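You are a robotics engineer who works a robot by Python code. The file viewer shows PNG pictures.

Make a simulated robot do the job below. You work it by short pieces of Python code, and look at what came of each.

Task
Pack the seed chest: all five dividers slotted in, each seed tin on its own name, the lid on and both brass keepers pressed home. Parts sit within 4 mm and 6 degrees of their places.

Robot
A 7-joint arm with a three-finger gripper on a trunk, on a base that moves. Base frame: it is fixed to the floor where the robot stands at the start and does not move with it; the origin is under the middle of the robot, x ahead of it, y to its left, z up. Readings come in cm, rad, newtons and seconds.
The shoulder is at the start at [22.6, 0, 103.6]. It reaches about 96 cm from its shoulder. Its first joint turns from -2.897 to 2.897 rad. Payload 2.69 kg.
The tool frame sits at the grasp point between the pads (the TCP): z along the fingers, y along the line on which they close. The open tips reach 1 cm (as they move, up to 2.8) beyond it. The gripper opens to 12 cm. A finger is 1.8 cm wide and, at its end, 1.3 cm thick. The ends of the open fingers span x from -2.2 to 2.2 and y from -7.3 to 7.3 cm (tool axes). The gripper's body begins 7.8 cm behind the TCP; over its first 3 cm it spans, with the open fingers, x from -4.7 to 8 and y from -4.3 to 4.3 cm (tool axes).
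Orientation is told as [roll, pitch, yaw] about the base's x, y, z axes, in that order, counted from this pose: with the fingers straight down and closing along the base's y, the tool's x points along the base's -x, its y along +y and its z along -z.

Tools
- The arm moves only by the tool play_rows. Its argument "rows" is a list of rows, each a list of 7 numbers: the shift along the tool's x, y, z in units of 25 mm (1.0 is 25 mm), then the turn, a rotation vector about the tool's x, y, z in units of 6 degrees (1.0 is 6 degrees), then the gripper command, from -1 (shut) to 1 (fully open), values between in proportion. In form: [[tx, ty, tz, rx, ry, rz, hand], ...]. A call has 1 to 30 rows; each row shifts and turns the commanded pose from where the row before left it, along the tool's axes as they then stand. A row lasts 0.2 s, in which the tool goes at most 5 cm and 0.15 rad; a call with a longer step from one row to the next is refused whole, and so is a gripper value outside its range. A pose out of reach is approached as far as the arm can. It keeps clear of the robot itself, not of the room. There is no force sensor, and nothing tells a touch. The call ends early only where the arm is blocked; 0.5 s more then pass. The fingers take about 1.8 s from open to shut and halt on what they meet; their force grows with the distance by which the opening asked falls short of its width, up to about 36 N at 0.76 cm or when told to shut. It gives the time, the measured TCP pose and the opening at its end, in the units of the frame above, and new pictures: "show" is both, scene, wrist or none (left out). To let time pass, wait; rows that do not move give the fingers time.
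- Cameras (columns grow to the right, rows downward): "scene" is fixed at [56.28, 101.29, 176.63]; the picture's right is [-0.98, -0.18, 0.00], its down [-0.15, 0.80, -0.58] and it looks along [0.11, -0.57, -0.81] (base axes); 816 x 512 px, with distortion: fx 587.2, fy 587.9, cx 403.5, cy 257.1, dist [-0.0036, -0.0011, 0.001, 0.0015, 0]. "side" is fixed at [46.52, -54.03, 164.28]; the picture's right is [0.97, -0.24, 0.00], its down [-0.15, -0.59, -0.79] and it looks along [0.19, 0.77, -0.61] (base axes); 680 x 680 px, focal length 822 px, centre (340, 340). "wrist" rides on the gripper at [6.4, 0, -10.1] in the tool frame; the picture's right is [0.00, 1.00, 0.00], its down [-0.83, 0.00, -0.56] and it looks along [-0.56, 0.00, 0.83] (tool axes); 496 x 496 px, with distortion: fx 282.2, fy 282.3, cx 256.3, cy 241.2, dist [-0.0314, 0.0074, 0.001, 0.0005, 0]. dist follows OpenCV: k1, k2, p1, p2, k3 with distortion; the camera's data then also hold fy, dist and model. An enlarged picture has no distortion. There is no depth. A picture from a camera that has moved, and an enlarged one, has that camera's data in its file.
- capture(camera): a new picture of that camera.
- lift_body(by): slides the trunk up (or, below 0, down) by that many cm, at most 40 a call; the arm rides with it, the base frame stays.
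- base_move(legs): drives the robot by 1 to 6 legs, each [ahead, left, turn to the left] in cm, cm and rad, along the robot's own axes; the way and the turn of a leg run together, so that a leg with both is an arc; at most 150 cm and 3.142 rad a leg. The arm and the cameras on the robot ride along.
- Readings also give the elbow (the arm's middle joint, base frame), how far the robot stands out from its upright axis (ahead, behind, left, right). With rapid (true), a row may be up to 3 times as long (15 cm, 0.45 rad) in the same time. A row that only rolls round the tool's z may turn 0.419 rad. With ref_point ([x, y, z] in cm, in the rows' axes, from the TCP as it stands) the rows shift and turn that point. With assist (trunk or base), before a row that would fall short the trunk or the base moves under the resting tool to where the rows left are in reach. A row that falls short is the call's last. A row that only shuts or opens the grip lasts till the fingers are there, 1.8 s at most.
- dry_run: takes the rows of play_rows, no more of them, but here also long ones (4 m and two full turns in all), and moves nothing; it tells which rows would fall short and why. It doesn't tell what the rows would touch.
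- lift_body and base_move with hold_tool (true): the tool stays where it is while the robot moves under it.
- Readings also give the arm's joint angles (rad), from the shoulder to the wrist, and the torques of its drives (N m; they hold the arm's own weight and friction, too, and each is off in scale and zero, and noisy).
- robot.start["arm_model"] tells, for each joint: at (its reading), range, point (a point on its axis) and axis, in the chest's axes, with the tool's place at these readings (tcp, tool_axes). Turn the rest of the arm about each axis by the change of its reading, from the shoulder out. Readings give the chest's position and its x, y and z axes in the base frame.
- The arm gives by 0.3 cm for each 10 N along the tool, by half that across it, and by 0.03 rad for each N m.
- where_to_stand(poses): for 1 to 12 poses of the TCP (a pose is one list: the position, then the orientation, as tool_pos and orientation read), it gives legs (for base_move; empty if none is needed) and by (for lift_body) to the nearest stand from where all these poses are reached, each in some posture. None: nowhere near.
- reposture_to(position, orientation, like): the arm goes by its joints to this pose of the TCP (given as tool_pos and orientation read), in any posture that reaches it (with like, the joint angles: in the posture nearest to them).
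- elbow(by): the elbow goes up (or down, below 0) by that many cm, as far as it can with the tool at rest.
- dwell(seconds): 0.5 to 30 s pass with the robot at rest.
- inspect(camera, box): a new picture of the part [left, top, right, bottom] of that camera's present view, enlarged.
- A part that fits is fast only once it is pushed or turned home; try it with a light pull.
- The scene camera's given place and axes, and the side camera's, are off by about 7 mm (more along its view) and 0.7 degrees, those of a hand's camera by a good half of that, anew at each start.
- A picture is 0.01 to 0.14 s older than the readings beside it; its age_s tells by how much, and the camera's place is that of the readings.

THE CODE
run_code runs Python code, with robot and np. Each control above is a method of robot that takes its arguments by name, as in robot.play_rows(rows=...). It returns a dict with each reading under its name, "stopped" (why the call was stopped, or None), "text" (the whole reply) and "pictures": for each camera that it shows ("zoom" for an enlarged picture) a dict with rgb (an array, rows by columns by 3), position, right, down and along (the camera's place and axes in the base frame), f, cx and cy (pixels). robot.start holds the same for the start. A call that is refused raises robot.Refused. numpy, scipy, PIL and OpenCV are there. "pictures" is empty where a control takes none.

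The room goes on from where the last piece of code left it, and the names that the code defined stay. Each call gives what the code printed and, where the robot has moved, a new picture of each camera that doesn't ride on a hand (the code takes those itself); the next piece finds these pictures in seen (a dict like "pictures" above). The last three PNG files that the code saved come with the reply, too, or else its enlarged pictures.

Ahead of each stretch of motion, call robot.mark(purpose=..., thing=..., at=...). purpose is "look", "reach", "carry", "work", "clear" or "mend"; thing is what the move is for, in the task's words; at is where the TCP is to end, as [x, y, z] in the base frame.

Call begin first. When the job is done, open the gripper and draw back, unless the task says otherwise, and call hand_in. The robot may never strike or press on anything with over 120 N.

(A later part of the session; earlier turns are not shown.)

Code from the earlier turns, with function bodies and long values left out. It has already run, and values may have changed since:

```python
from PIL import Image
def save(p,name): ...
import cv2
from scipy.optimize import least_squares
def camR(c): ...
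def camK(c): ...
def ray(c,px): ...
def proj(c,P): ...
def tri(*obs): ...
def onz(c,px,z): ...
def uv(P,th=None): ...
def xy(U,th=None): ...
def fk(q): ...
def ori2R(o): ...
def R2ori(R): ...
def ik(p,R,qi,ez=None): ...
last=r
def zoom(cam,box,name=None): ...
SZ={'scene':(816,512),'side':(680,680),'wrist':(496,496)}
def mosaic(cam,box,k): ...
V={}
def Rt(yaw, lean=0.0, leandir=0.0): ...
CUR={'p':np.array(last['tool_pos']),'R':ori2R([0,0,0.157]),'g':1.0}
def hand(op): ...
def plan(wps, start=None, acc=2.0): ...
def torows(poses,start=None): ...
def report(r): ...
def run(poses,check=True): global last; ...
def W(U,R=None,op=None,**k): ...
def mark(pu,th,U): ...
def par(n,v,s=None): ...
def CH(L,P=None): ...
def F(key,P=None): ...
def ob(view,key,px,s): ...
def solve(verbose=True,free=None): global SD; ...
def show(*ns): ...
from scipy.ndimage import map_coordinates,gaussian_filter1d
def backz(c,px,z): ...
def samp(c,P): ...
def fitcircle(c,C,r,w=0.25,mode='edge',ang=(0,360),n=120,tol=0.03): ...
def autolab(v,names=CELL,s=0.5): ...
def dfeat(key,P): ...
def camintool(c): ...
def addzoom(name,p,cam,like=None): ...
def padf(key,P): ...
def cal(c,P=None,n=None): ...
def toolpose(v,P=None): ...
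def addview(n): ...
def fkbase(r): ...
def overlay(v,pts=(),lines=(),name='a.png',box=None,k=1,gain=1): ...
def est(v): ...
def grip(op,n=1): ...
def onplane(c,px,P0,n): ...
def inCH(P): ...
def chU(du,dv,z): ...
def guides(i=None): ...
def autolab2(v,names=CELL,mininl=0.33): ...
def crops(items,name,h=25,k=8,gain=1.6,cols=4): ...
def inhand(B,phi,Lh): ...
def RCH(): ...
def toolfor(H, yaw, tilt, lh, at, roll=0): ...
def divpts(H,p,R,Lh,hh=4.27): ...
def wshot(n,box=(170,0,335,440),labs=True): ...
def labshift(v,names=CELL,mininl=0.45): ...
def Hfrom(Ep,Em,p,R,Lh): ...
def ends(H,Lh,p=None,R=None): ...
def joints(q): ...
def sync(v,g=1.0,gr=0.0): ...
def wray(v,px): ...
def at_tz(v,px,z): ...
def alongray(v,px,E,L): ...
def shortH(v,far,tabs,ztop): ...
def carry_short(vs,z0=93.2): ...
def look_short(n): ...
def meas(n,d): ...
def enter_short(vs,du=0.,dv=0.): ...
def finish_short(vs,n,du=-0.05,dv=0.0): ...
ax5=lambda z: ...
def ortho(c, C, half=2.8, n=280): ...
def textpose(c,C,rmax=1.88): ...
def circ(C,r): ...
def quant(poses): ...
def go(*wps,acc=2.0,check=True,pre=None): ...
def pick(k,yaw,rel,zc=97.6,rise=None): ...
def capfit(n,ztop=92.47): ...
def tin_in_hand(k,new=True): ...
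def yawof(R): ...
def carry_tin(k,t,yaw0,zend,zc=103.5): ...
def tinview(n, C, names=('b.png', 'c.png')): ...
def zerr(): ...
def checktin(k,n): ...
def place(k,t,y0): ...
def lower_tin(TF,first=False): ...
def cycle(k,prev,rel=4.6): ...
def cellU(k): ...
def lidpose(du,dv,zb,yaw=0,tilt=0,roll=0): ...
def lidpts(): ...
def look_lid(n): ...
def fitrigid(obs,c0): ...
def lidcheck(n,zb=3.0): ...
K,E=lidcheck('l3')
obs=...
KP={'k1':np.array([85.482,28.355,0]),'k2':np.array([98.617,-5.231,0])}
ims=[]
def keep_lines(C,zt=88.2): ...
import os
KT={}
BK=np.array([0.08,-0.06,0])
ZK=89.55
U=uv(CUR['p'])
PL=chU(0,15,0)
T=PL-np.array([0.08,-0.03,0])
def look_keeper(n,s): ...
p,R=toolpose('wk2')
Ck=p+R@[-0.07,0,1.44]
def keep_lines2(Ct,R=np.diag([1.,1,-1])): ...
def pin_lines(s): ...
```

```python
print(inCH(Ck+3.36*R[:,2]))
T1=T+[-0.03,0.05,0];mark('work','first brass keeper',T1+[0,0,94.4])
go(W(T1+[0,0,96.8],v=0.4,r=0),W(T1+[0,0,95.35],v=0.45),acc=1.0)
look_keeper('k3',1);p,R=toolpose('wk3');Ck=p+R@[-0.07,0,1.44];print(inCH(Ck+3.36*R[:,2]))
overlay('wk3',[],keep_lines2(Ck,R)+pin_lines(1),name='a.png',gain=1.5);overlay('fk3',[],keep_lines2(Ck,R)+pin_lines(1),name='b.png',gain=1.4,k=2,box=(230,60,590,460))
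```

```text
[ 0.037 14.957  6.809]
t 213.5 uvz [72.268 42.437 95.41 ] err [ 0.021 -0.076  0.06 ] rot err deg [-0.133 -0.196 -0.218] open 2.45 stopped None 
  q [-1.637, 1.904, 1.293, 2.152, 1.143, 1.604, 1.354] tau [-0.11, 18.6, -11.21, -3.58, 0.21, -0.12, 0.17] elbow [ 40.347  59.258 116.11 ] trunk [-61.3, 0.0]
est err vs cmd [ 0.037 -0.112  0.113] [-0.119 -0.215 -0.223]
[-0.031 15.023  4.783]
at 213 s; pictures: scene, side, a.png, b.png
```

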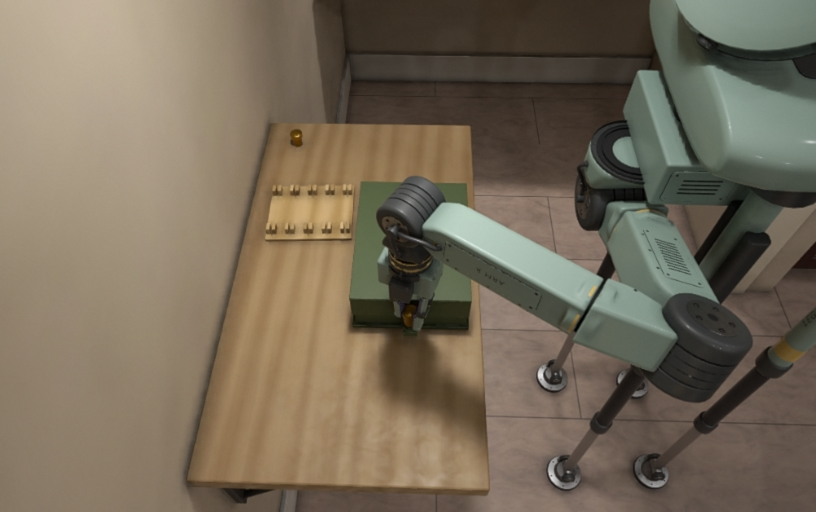

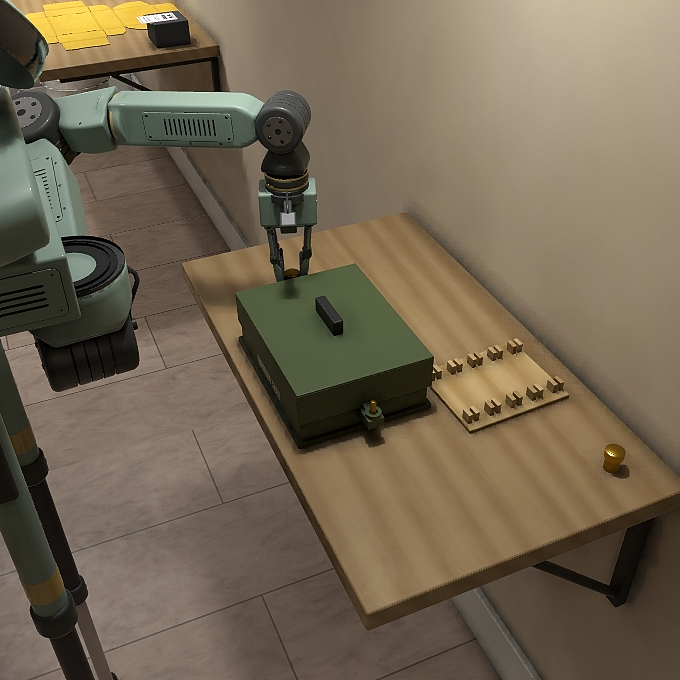

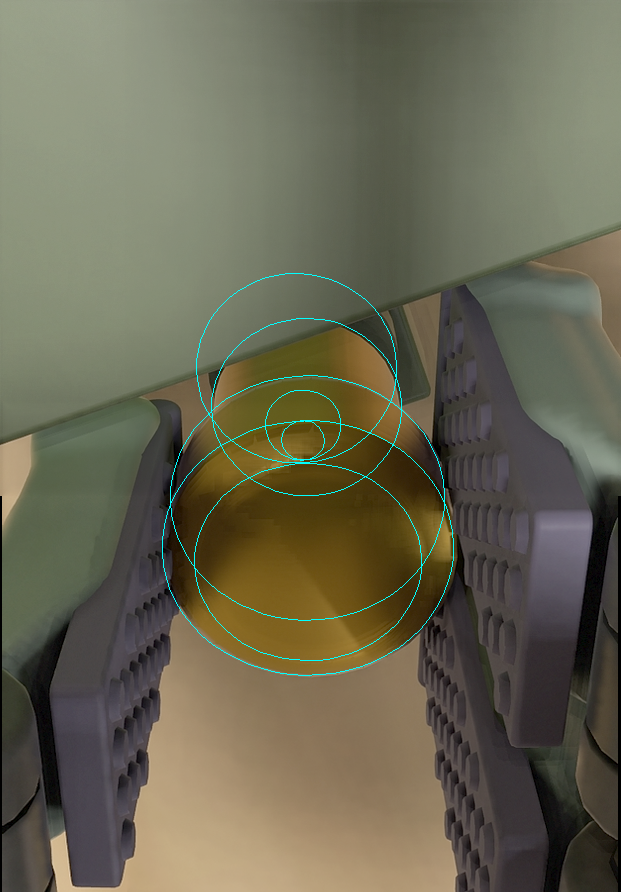

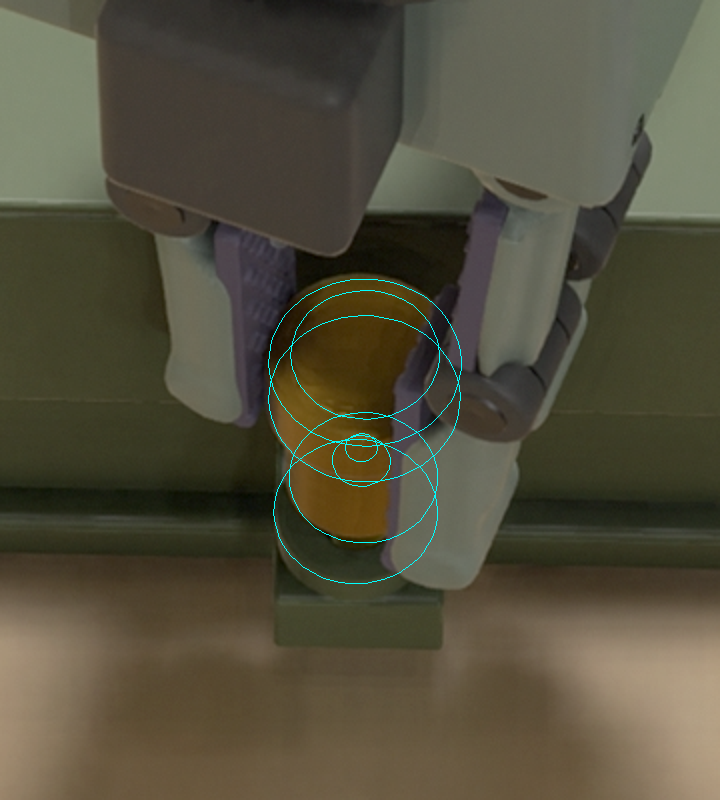

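```python
go(W(T1+[0,0,93.4],v=0.45),acc=1.0)
look_keeper('k4',1);p,R=toolpose('wk4');Ck=p+R@[-0.07,0,1.44];print(inCH(Ck+3.36*R[:,2]))
overlay('wk4',[],keep_lines2(Ck,R),name='a.png',gain=1.5);overlay('fk4',[],keep_lines2(CH([0,15,3.735+3.36])),name='b.png',gain=1.4,k=2,box=(230,60,590,460))
def force(r,base):
    J=np.array([np.cross(a,np.array(r['tool_pos'])-p) for p,a in joints(np.array(r['joint angles']))])/100
    return uv(np.linalg.lstsq(J[:6],(np.array(r['joint torques'])-base)[:6],rcond=None)[0])
TAU0=np.array([0.25,18.8,-11.1,-3.75,0.2,-0.07,0.16]);print('push on world N',force(last,TAU0))
```

```text
t 214.8 uvz [72.444 42.46  94.34 ] err [ 0.197 -0.053  0.94 ] rot err deg [ 0.157 -0.24   0.068] open 2.45 stopped None 
  q [-1.63, 1.894, 1.319, 2.164, 1.169, 1.59, 1.34] tau [0.98, 12.59, -3.29, -0.51, -0.28, -0.94, 0.09] elbow [ 40.747  59.103 115.65 ] trunk [-61.3, 0.0]
est err vs cmd [ 0.187 -0.11   1.024] [ 0.405 -0.133 -0.086]
[ 0.113 15.069  3.745]
push on world N [  3.648  -2.108 -28.203]
at 215 s; pictures: scene, side, a.png, b.png
```

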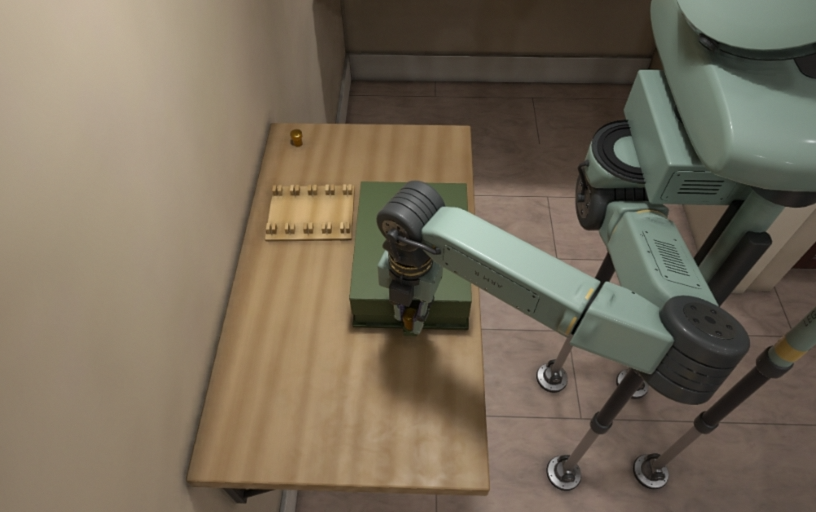

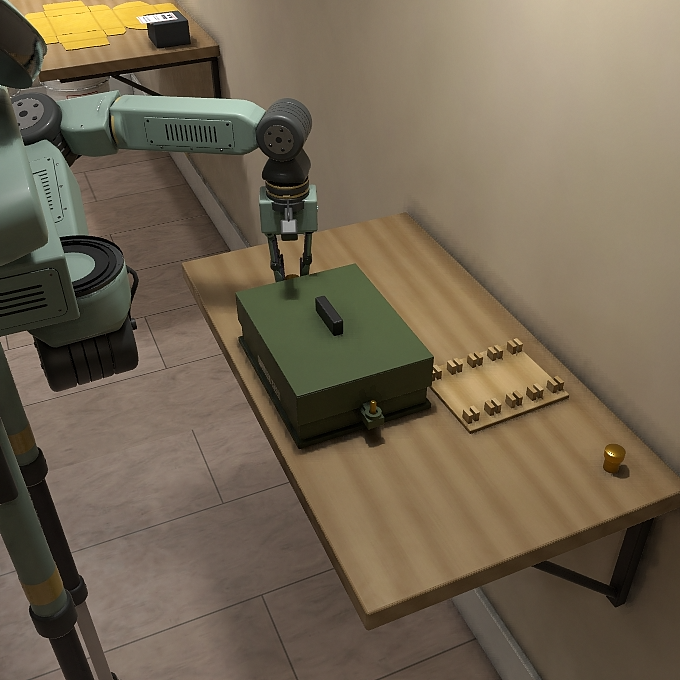

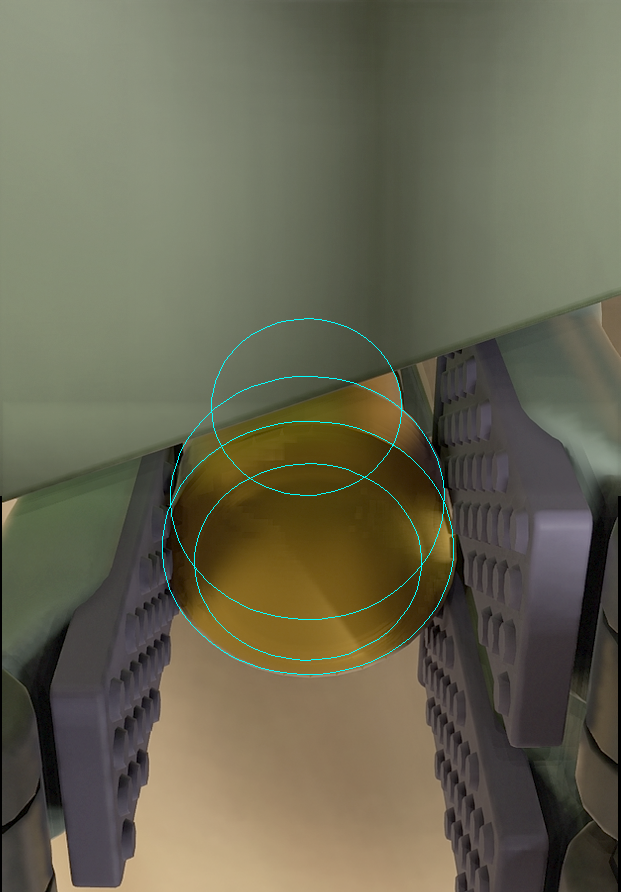

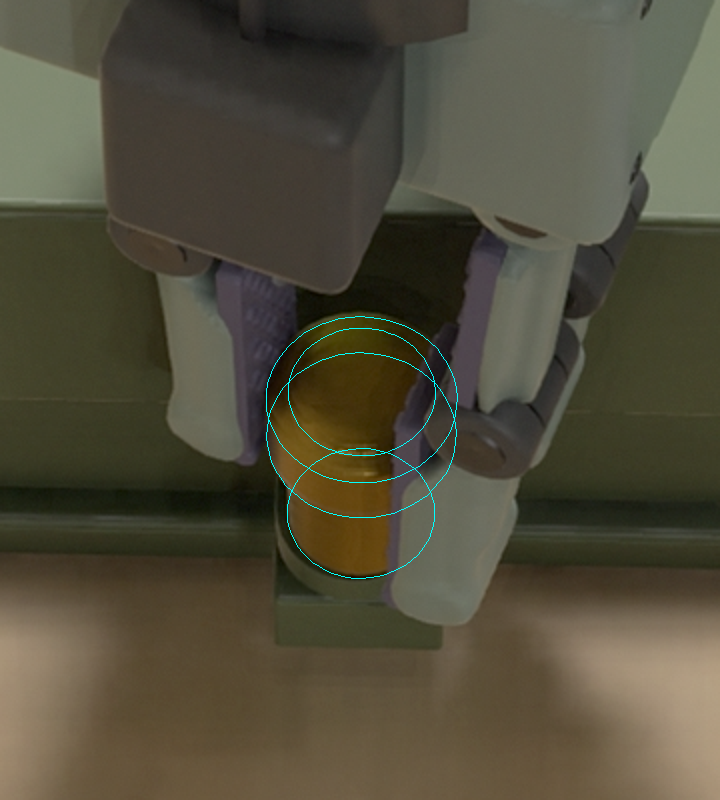

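```python
go(W(T1+[0,0,94.72],v=0.6),acc=1.0)
look_keeper('k5',1);p,R=toolpose('wk5');Ck=p+R@[-0.07,0,1.44];print(inCH(Ck+3.36*R[:,2]));print('push on world N',force(last,TAU0))
def pair(a,b,box,name,k=3,gain=1.5):
    ims=[]
    for v in(a,b):
        im=Image.fromarray(np.clip(255*(V[v]['rgb']/255.)**(1/gain),0,255).astype(np.uint8)).crop(box);ims.append(np.array(im.resize((im.size[0]*k,im.size[1]*k),Image.BICUBIC)))
    save(np.hstack(ims),name)
def shift(a,b,box):
    l,t,r_,b_=box;A=V[a]['rgb'][t:b_,l:r_];B=V[b]['rgb'][t-15:b_+15,l-15:r_+15];m=cv2.matchTemplate(B,A,cv2.TM_CCOEFF_NORMED);m=cv2.resize(m,None,fx=8,fy=8,interpolation=cv2.INTER_CUBIC);y,x=np.unravel_index(m.argmax(),m.shape);return ((x+.5)/8-15.5,(y+.5)/8-15.5,float(m.max()))
pair('fk4','fk5',(320,190,500,400),'b.png');print('keeper px shift',shift('fk4','fk5',(372,320,420,355)),'finger',shift('fk4','fk5',(430,340,490,380)))
```

```text
t 215.8 uvz [72.456 42.468 94.34 ] err [ 0.208 -0.045 -0.38 ] rot err deg [ 0.088 -0.093  0.011] open 2.45 stopped None 
  q [-1.634, 1.895, 1.314, 2.166, 1.164, 1.592, 1.342] tau [0.99, 19.73, -14.79, -3.51, -0.36, -0.31, 0.07] elbow [ 40.665  59.157 115.72 ] trunk [-61.3, 0.0]
est err vs cmd [ 0.2   -0.143 -0.34 ] [ 0.181 -0.046 -0.036]
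[ 0.118 15.018  3.701]
push on world N [-1.841 -3.788 10.15 ]
keeper px shift (np.float64(-0.1875), np.float64(-0.1875), 0.9954274296760559) finger (np.float64(-0.1875), np.float64(0.1875), 0.9968032836914062)
at 216 s; pictures: scene, side, b.png
```

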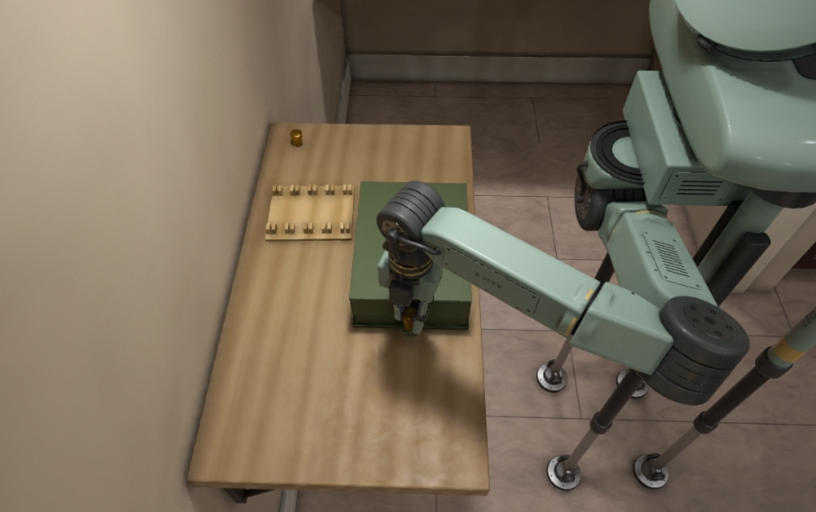

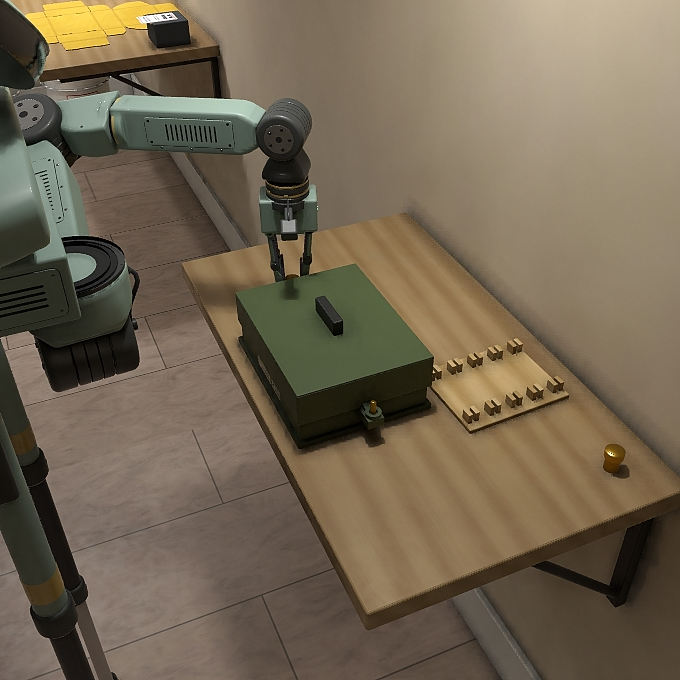

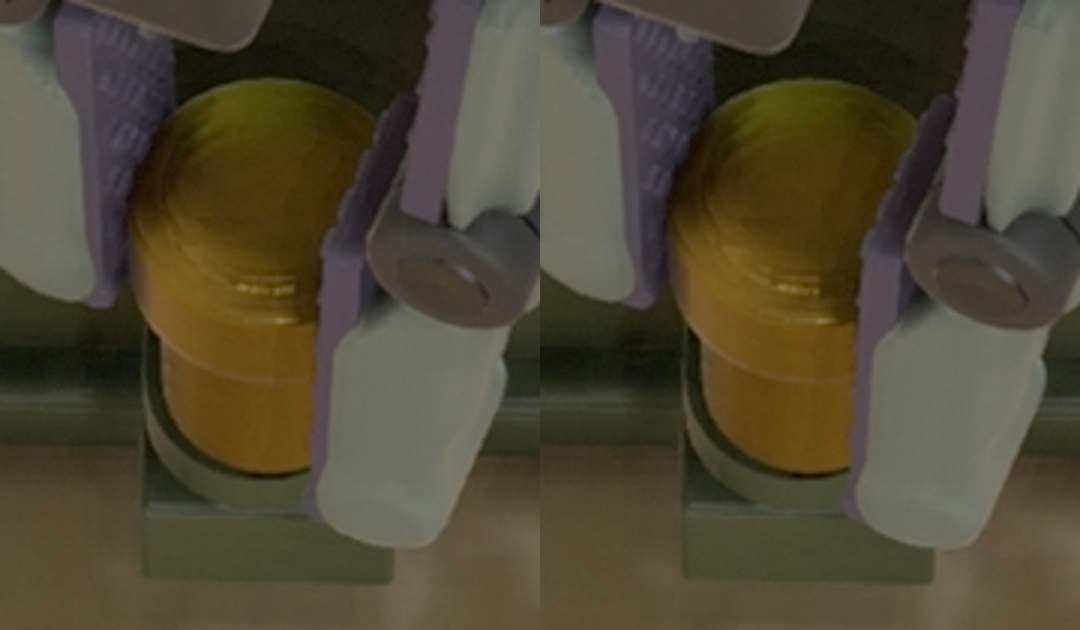

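```python
U=uv(CUR['p']);mark('clear','first brass keeper',[U[0],U[1],99.5]);grip(3.1)
T=np.array([*KT['k2'][:2],0])-np.array([0.03,-0.1,0]);mark('reach','second brass keeper',T+[0,0,ZK])
go(W((U[0],U[1],99.8),v=2.5,r=0.8),W(T+[0,0,97.0],Rt(110),op=4.0,r=2.5),W(T+[0,0,93],v=3,r=0),W(T+[0,0,ZK],v=1.2))
V['wk6']=mosaic('wrist',[195,110,320,290],5);addview('wk6');est('wk6');p,R=toolpose('wk6');print(R.T@(xy(KT['k2'])-p))
overlay('wk6',[],keep_lines2(xy(KT['k2'])),name='a.png',gain=1.4)
addzoom('fk6',zoom('scene',[342,280,478,365]),'scene');overlay('fk6',[],keep_lines2(CH([0,15,3.735+3.36])),name='b.png',gain=1.4,k=2,box=(230,60,590,460))
```

```text
t 216.5 uvz [72.472 42.253 94.71 ] err [ 0.225 -0.26  -0.01 ] rot err deg [ 0.049 -0.201  0.011] open 3.06 stopped None 
  q [-1.632, 1.899, 1.309, 2.162, 1.159, 1.595, 1.34] tau [0.45, 18.23, -10.93, -3.93, 0.08, 0.11, 0.13] elbow [ 40.386  59.059 116.13 ] trunk [-61.3, 0.0]
t 220.9 uvz [98.801 -5.534 89.59 ] err [ 0.181 -0.279  0.04 ] rot err deg [-0.142 -0.113  0.003] open 3.96 stopped None 
  q [0.017, 1.792, 1.696, 0.918, 1.319, 1.602, 0.295] tau [-0.76, 34.97, -9.87, -2.33, 0.11, -0.06, 0.05] elbow [ 74.184  21.358 111.15 ] trunk [-61.3, 0.0]
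est err vs cmd [ 0.2   -0.345  0.1  ] [-0.14  -0.163 -0.03 ]
[-0.292  0.078  1.384]
at 221 s; pictures: scene, side, a.png, b.png
```

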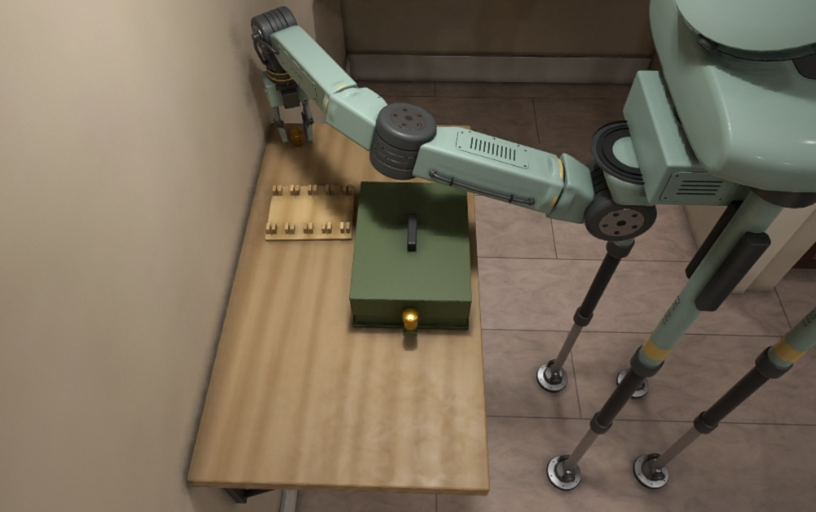

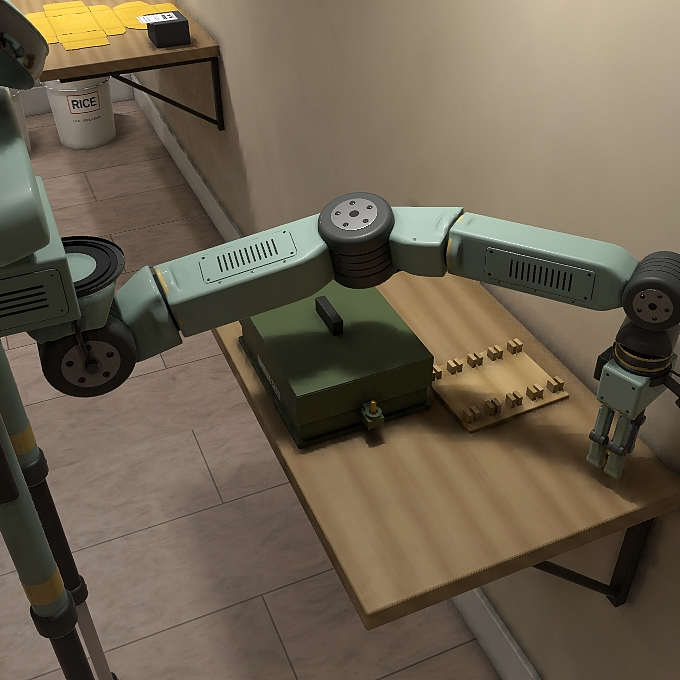

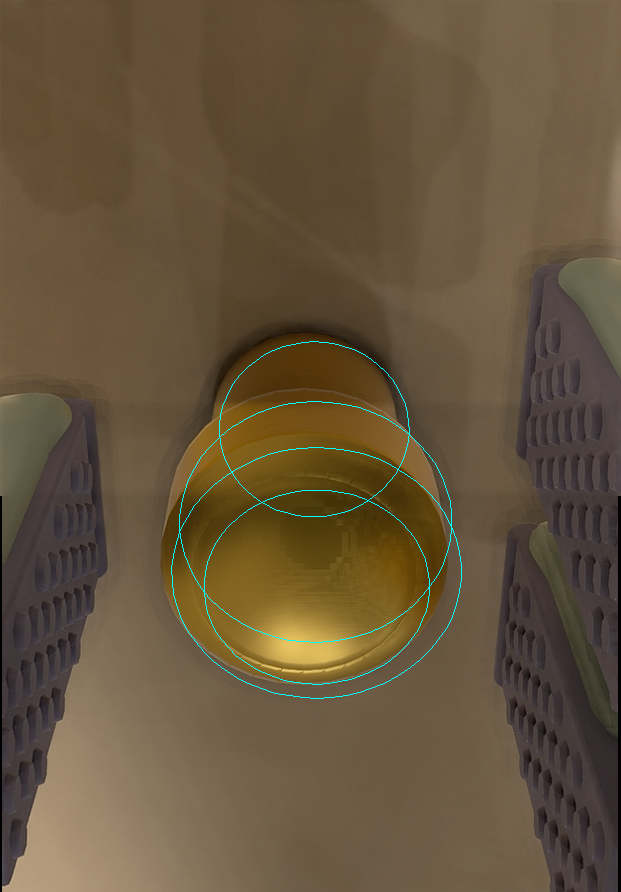

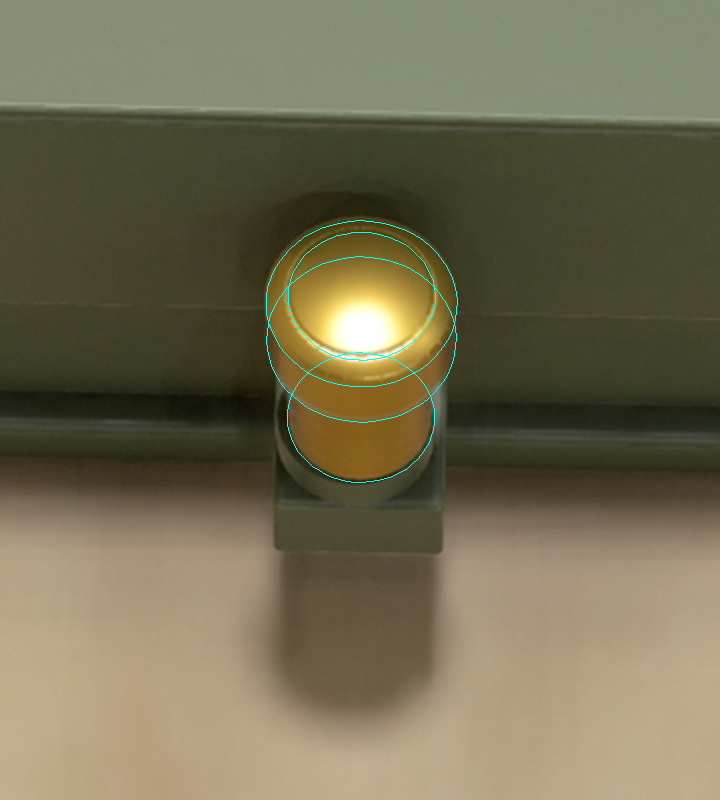

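```python
grip(0);assert 2.2<last['opening']<2.7
V['wk7']=mosaic('wrist',[195,110,320,290],5);addview('wk7');p,R=toolpose('wk7');zt=p[2]-88.24
def keepfit(n,zt):
    p,R=toolpose(n);c=cal(n);a=np.radians(np.linspace(135,225,41));rr=np.linspace(1.0,1.75,161)
    L=np.stack([np.cos(a)[:,None]*rr,np.sin(a)[:,None]*rr,zt+0.2+0*a[:,None]*rr],-1);I=np.nan_to_num(samp(c,p+L@R.T));ch=(I[...,2]+5)/(I[...,0]+5)
    s=gaussian_filter1d(ch,3,axis=1,order=1);Q=L[np.arange(len(a)),s.argmax(1)][:,:2]
    o=least_squares(lambda x:np.r_[np.linalg.norm(Q-x,axis=1)-1.3,0.3*x[1]],[0,0],loss='cauchy',f_scale=.02);return np.array([*o.x,zt]),(np.abs(o.fun[:-1])<.04).mean()
print('first keeper was',keepfit('wk2',1.44));tk,q=keepfit('wk7',zt);print('second',tk,q)
assert q>0.6 and abs(tk[0])<0.35
U=uv(CUR['p']);PR=chU(0,-15,0);T=PR-uv(Rt(110)@[tk[0],0,0])-np.array([0.06,-0.05,0])
mark('carry','second brass keeper',T+[0,0,94.4])
go(W((U[0],U[1],91.5),v=2.5,r=0),W((U[0]-1,U[1]+0.5,96.5),v=3.8,r=2),W(T+[0,0,100.2],r=0.8),W(T+[0,0,97.4],v=1.0))
look_keeper('k8',-1);p,R=toolpose('wk8');Ck=p+R@[tk[0],0,tk[2]];print(inCH(Ck+3.36*R[:,2]))
overlay('wk8',[],keep_lines2(Ck,R)+pin_lines(-1),name='a.png',gain=1.5);overlay('fk8',[],keep_lines2(Ck,R)+pin_lines(-1),name='b.png',gain=1.5,k=2,box=(170,120,510,540))
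```

```text
t 221.9 uvz [98.812 -5.526 89.59 ] err [ 0.192 -0.27   0.04 ] rot err deg [-0.142 -0.113  0.003] open 2.55 stopped None 
  q [0.017, 1.792, 1.696, 0.918, 1.319, 1.602, 0.295] tau [0.08, 35.38, -9.69, -2.09, 0.12, -0.02, 0.06] elbow [ 74.184  21.358 111.15 ] trunk [-61.3, 0.0]
first keeper was (array([-0.052,  0.022,  1.44 ]), np.float64(1.0))
second [-0.144  0.019  1.409] 1.0
t 225.1 uvz [72.647 12.226 97.51 ] err [ 0.189 -0.122  0.11 ] rot err deg [ 0.147 -0.069 -0.054] open 2.55 stopped None 
  q [-0.812, 1.934, 1.239, 2.164, 1.086, 1.628, -0.204] tau [0.09, 17.75, -11.27, -4.0, 0.07, -0.1, 0.06] elbow [ 64.648  47.319 117.64 ] trunk [-61.3, 0.0]
est err vs cmd [ 0.259 -0.178  0.182] [ 0.137 -0.002 -0.069]
[  0.199 -15.117   6.934]
at 225 s; pictures: scene, side, a.png, b.png
```

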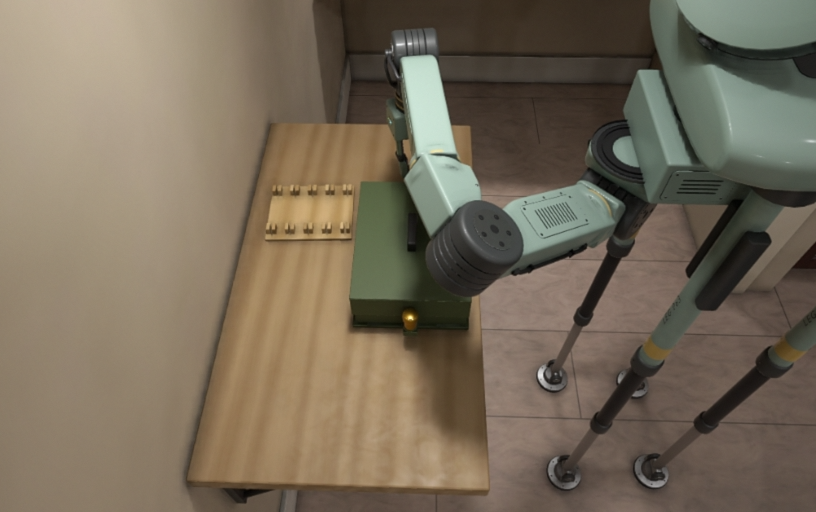

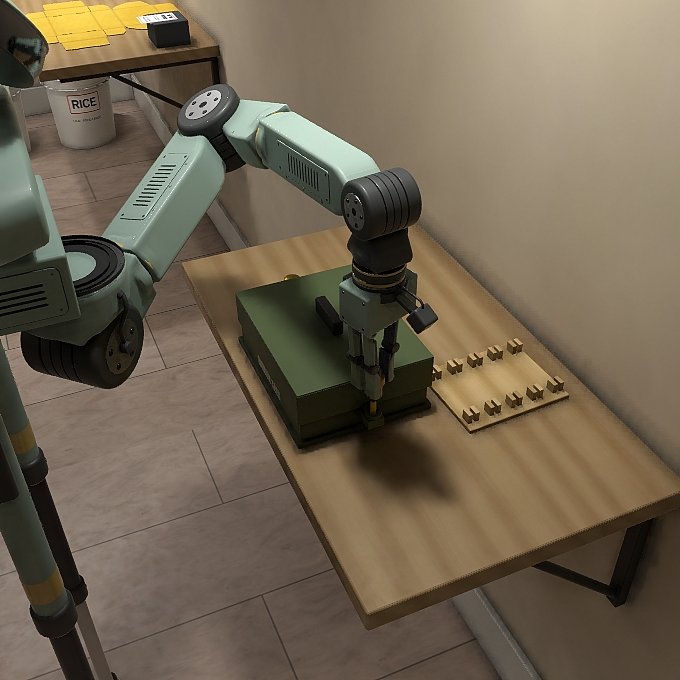

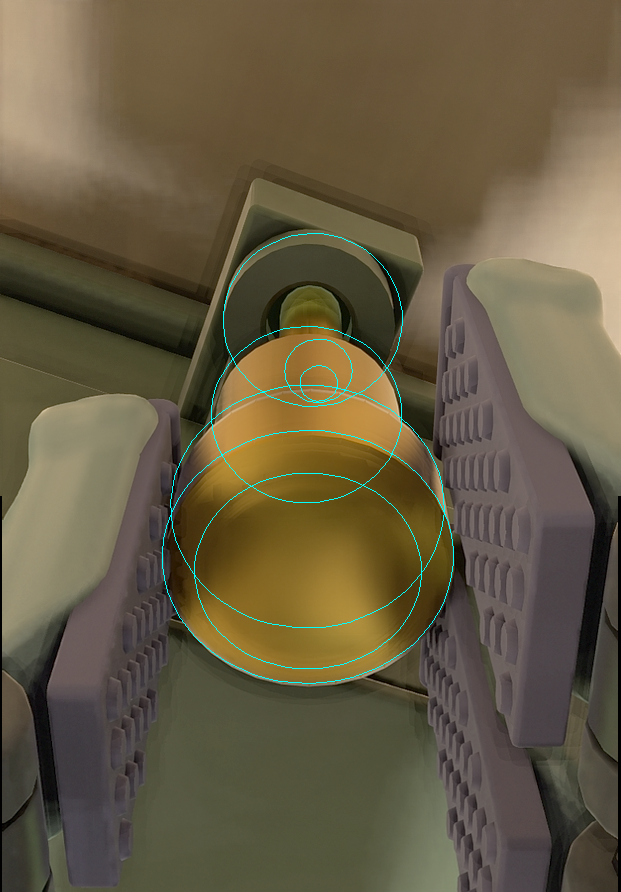

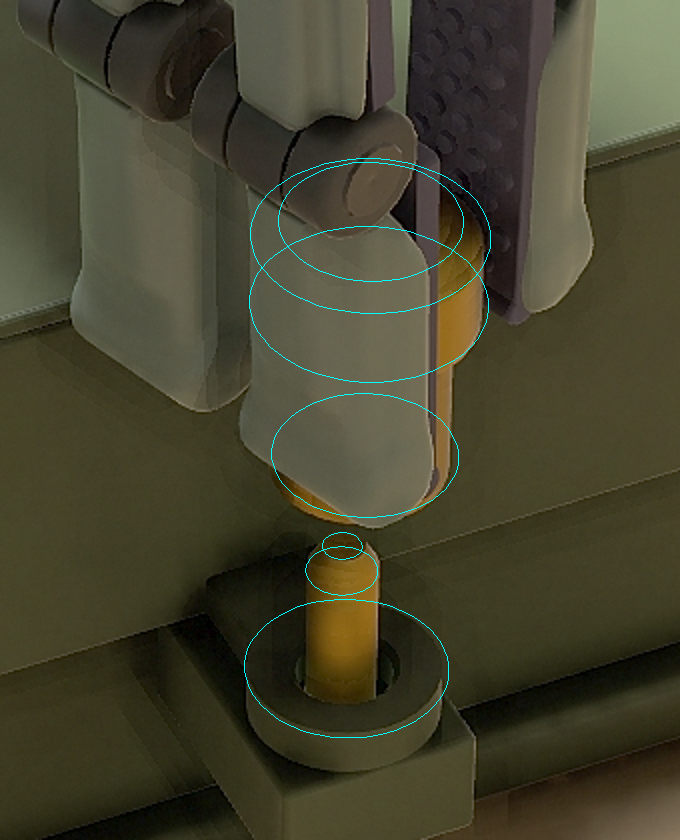

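```python
T1=T+[-0.08,0.05,0];mark('work','second brass keeper',T1+[0,0,94.4])
go(W(T1+[0,0,96.8],v=0.4,r=0),W(T1+[0,0,95.35],v=0.45),acc=1.0)
look_keeper('k9',-1);p,R=toolpose('wk9');Ck=p+R@[tk[0],0,tk[2]];print(inCH(Ck+3.36*R[:,2]))
overlay('wk9',[],keep_lines2(Ck,R)+pin_lines(-1),name='a.png',gain=1.5);overlay('fk9',[],keep_lines2(Ck,R)+pin_lines(-1),name='b.png',gain=1.5,k=2,box=(170,120,510,540))
```

```text
t 226.8 uvz [72.453 12.409 95.51 ] err [0.075 0.01  0.16 ] rot err deg [ 0.255 -0.029  0.06 ] open 2.55 stopped None 
  q [-0.815, 1.915, 1.279, 2.199, 1.126, 1.595, -0.218] tau [0.61, 17.57, -10.62, -3.63, -0.21, -0.21, 0.15] elbow [ 64.746  47.294 116.59 ] trunk [-61.3, 0.0]
est err vs cmd [ 0.059 -0.113  0.158] [ 0.208 -0.162 -0.117]
[ -0.067 -14.995   4.86 ]
at 227 s; pictures: scene, side, a.png, b.png
```

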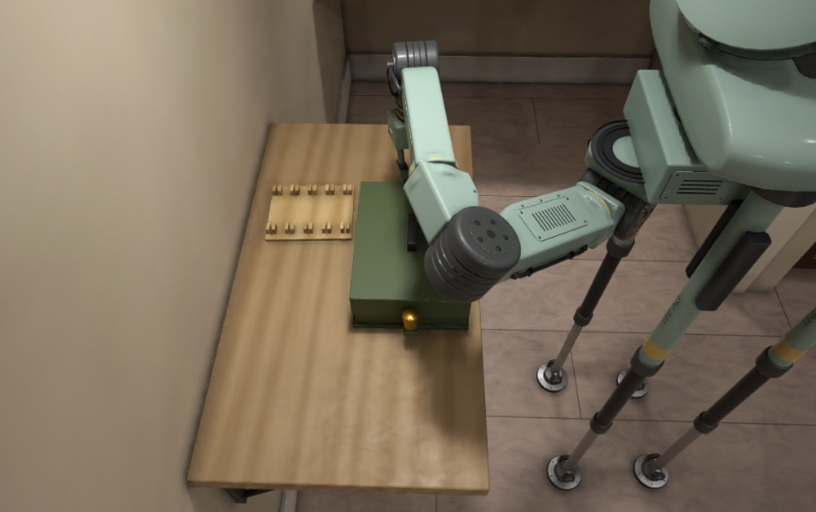

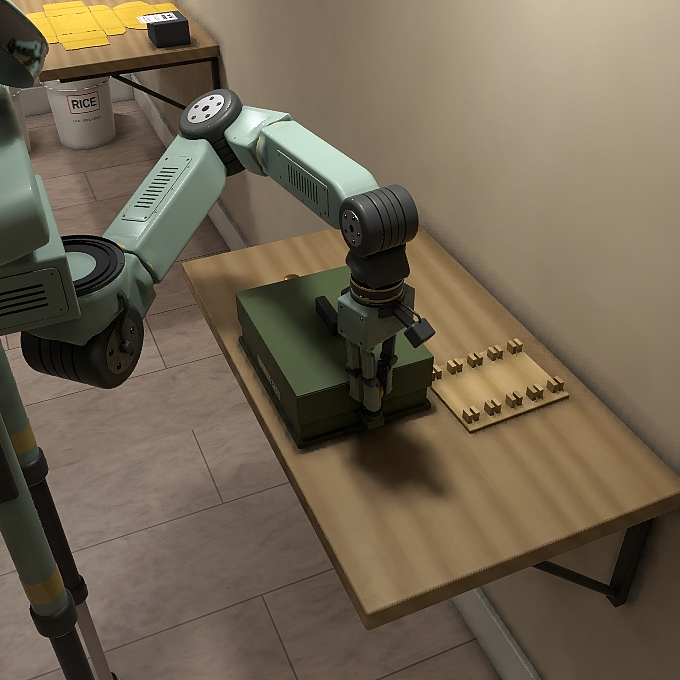

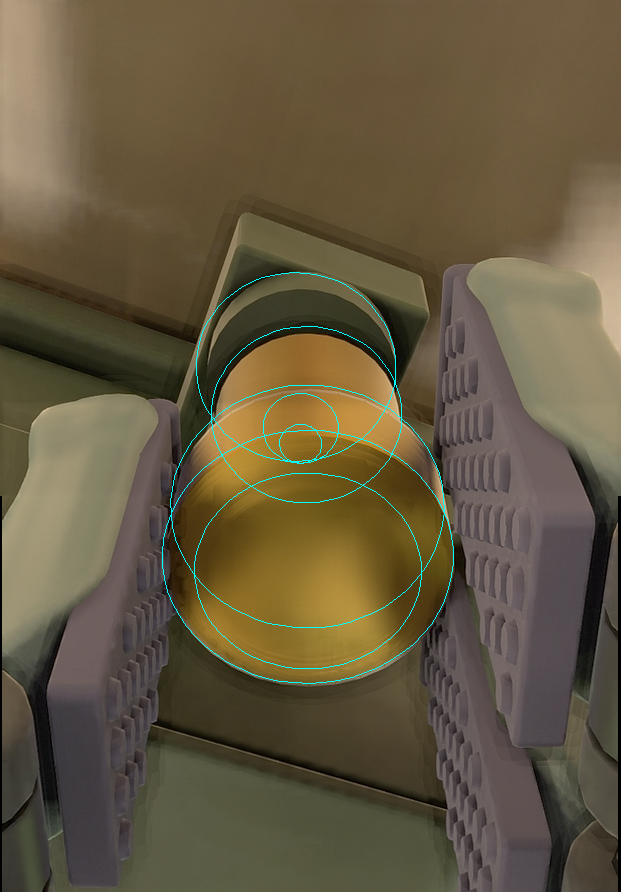

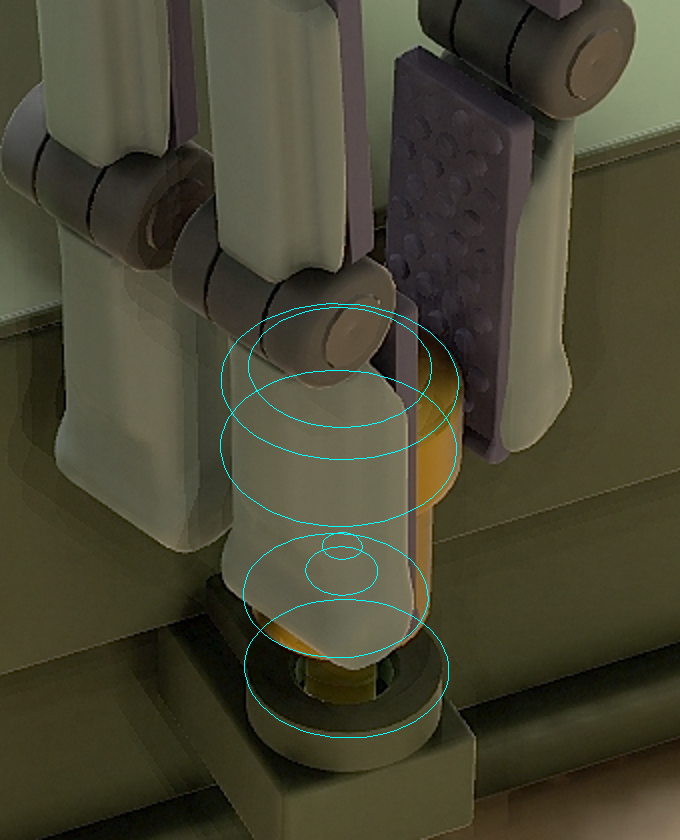

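```python
TAU0=np.array([0.4,18.0,-11.0,-3.8,0.05,-0.12,0.12])
go(W(T1+[0,0,93.35],v=0.45),acc=1.0)
look_keeper('k10',-1);p,R=toolpose('wk10');Ck=p+R@[tk[0],0,tk[2]];print(inCH(Ck+3.36*R[:,2]));print('push on world N',force(last,TAU0))
overlay('wk10',[],keep_lines2(Ck,R),name='a.png',gain=1.5);overlay('fk10',[],keep_lines2(CH([0,-15,3.735+3.36])),name='b.png',gain=1.6,k=2,box=(170,160,510,580))
```

```text
t 228.3 uvz [72.588 12.367 94.34 ] err [ 0.21  -0.031  0.99 ] rot err deg [ 0.211 -0.411  0.118] open 2.54 stopped None 
  q [-0.815, 1.901, 1.306, 2.215, 1.155, 1.576, -0.225] tau [1.39, 12.28, -2.31, 0.32, -0.64, -0.63, 0.09] elbow [ 64.741  47.649 116.13 ] trunk [-61.3, 0.0]
est err vs cmd [ 0.267 -0.087  1.027] [ 0.171 -0.364  0.117]
[  0.157 -14.973   3.729]
push on world N [ -0.481  -3.586 -30.648]
at 228 s; pictures: scene, side, a.png, b.png
```

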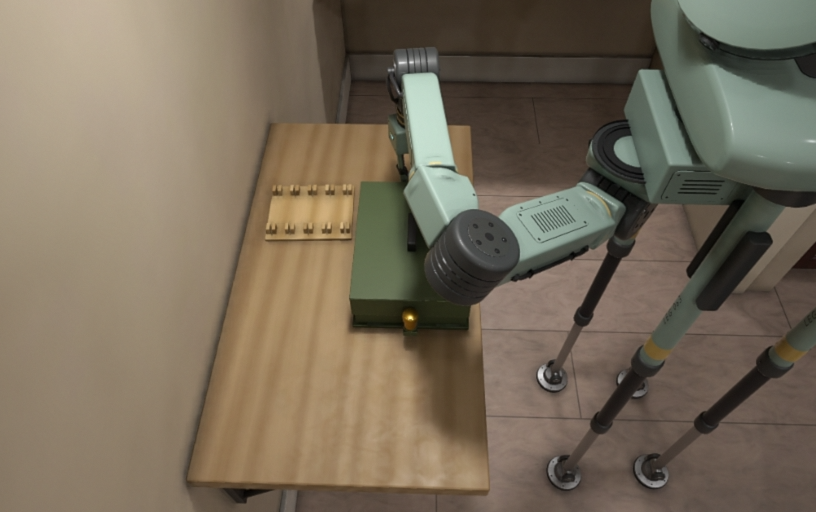

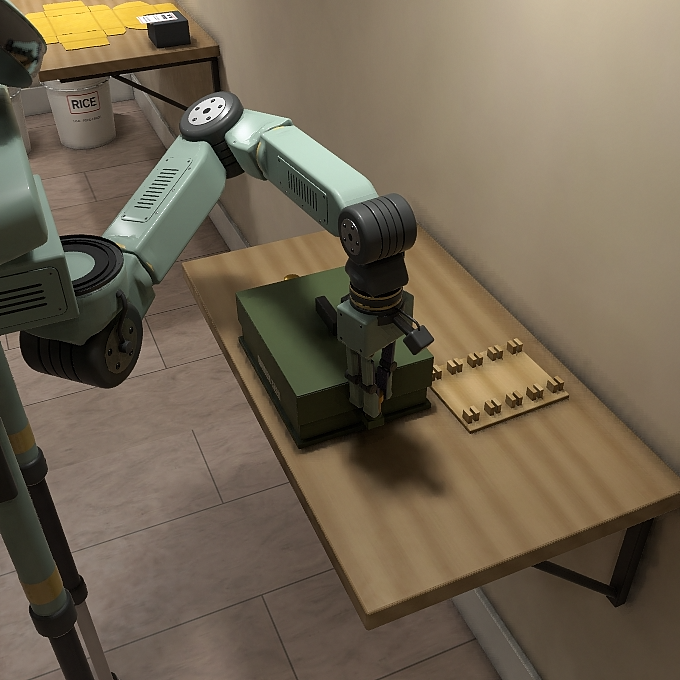

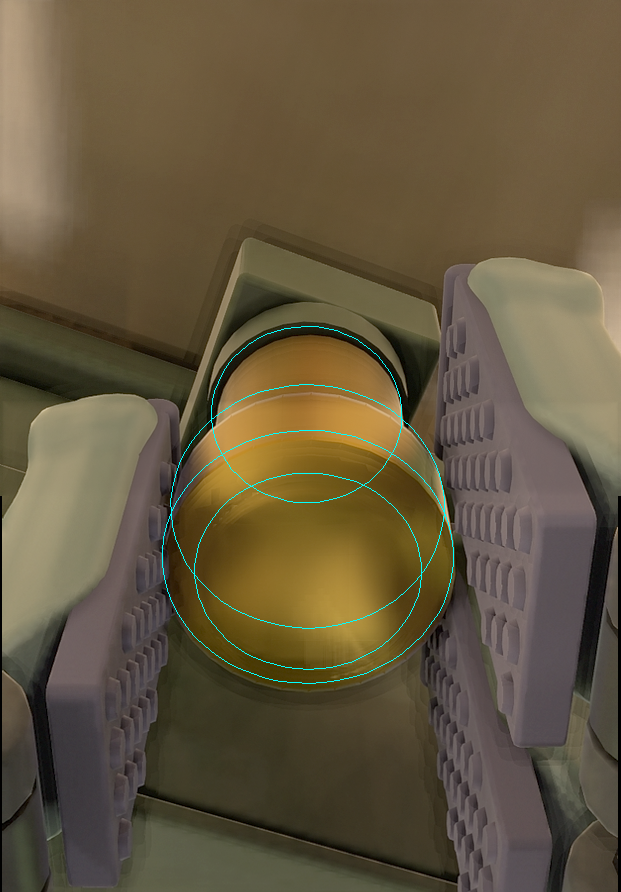

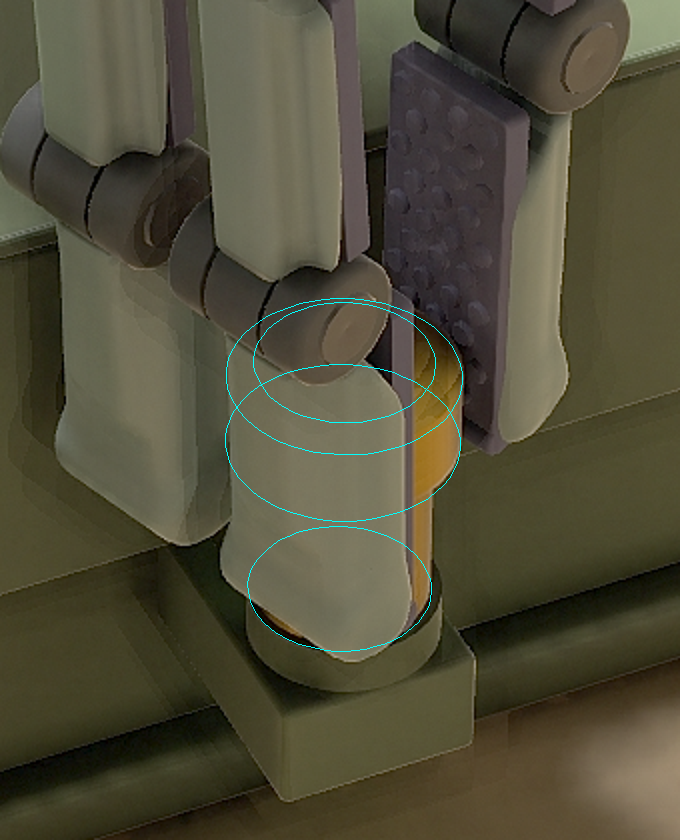

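```python
go(W(T1+[0,0,94.70],v=0.6),acc=1.0)
look_keeper('k11',-1);p,R=toolpose('wk11');Ck=p+R@[tk[0],0,tk[2]];print(inCH(Ck+3.36*R[:,2]));print('push on world N',force(last,TAU0))
pair('fk10','fk11',(260,290,460,570),'b.png');print('keeper px shift',shift('fk10','fk11',(378,320,410,430)),'finger',shift('fk10','fk11',(285,400,370,480)))
```

```text
t 229.6 uvz [72.621 12.19  94.88 ] err [ 0.243 -0.208  0.18 ] rot err deg [ 0.377  0.137 -0.054] open 2.54 stopped None 
  q [-0.813, 1.908, 1.295, 2.206, 1.138, 1.587, -0.22] tau [1.07, 18.0, -10.94, -3.88, 0.0, -0.37, 0.08] elbow [ 64.656  47.237 116.3  ] trunk [-61.3, 0.0]
est err vs cmd [ 0.179 -0.176  0.177] [ 0.36   0.134 -0.041]
[  0.028 -15.046   4.229]
push on world N [ 0.199 -1.578 -0.669]
keeper px shift (np.float64(-0.0625), np.float64(-15.3125), 0.972154974937439) finger (np.float64(0.9375), np.float64(-15.3125), 0.9479789137840271)
at 230 s; pictures: scene, side, b.png
```

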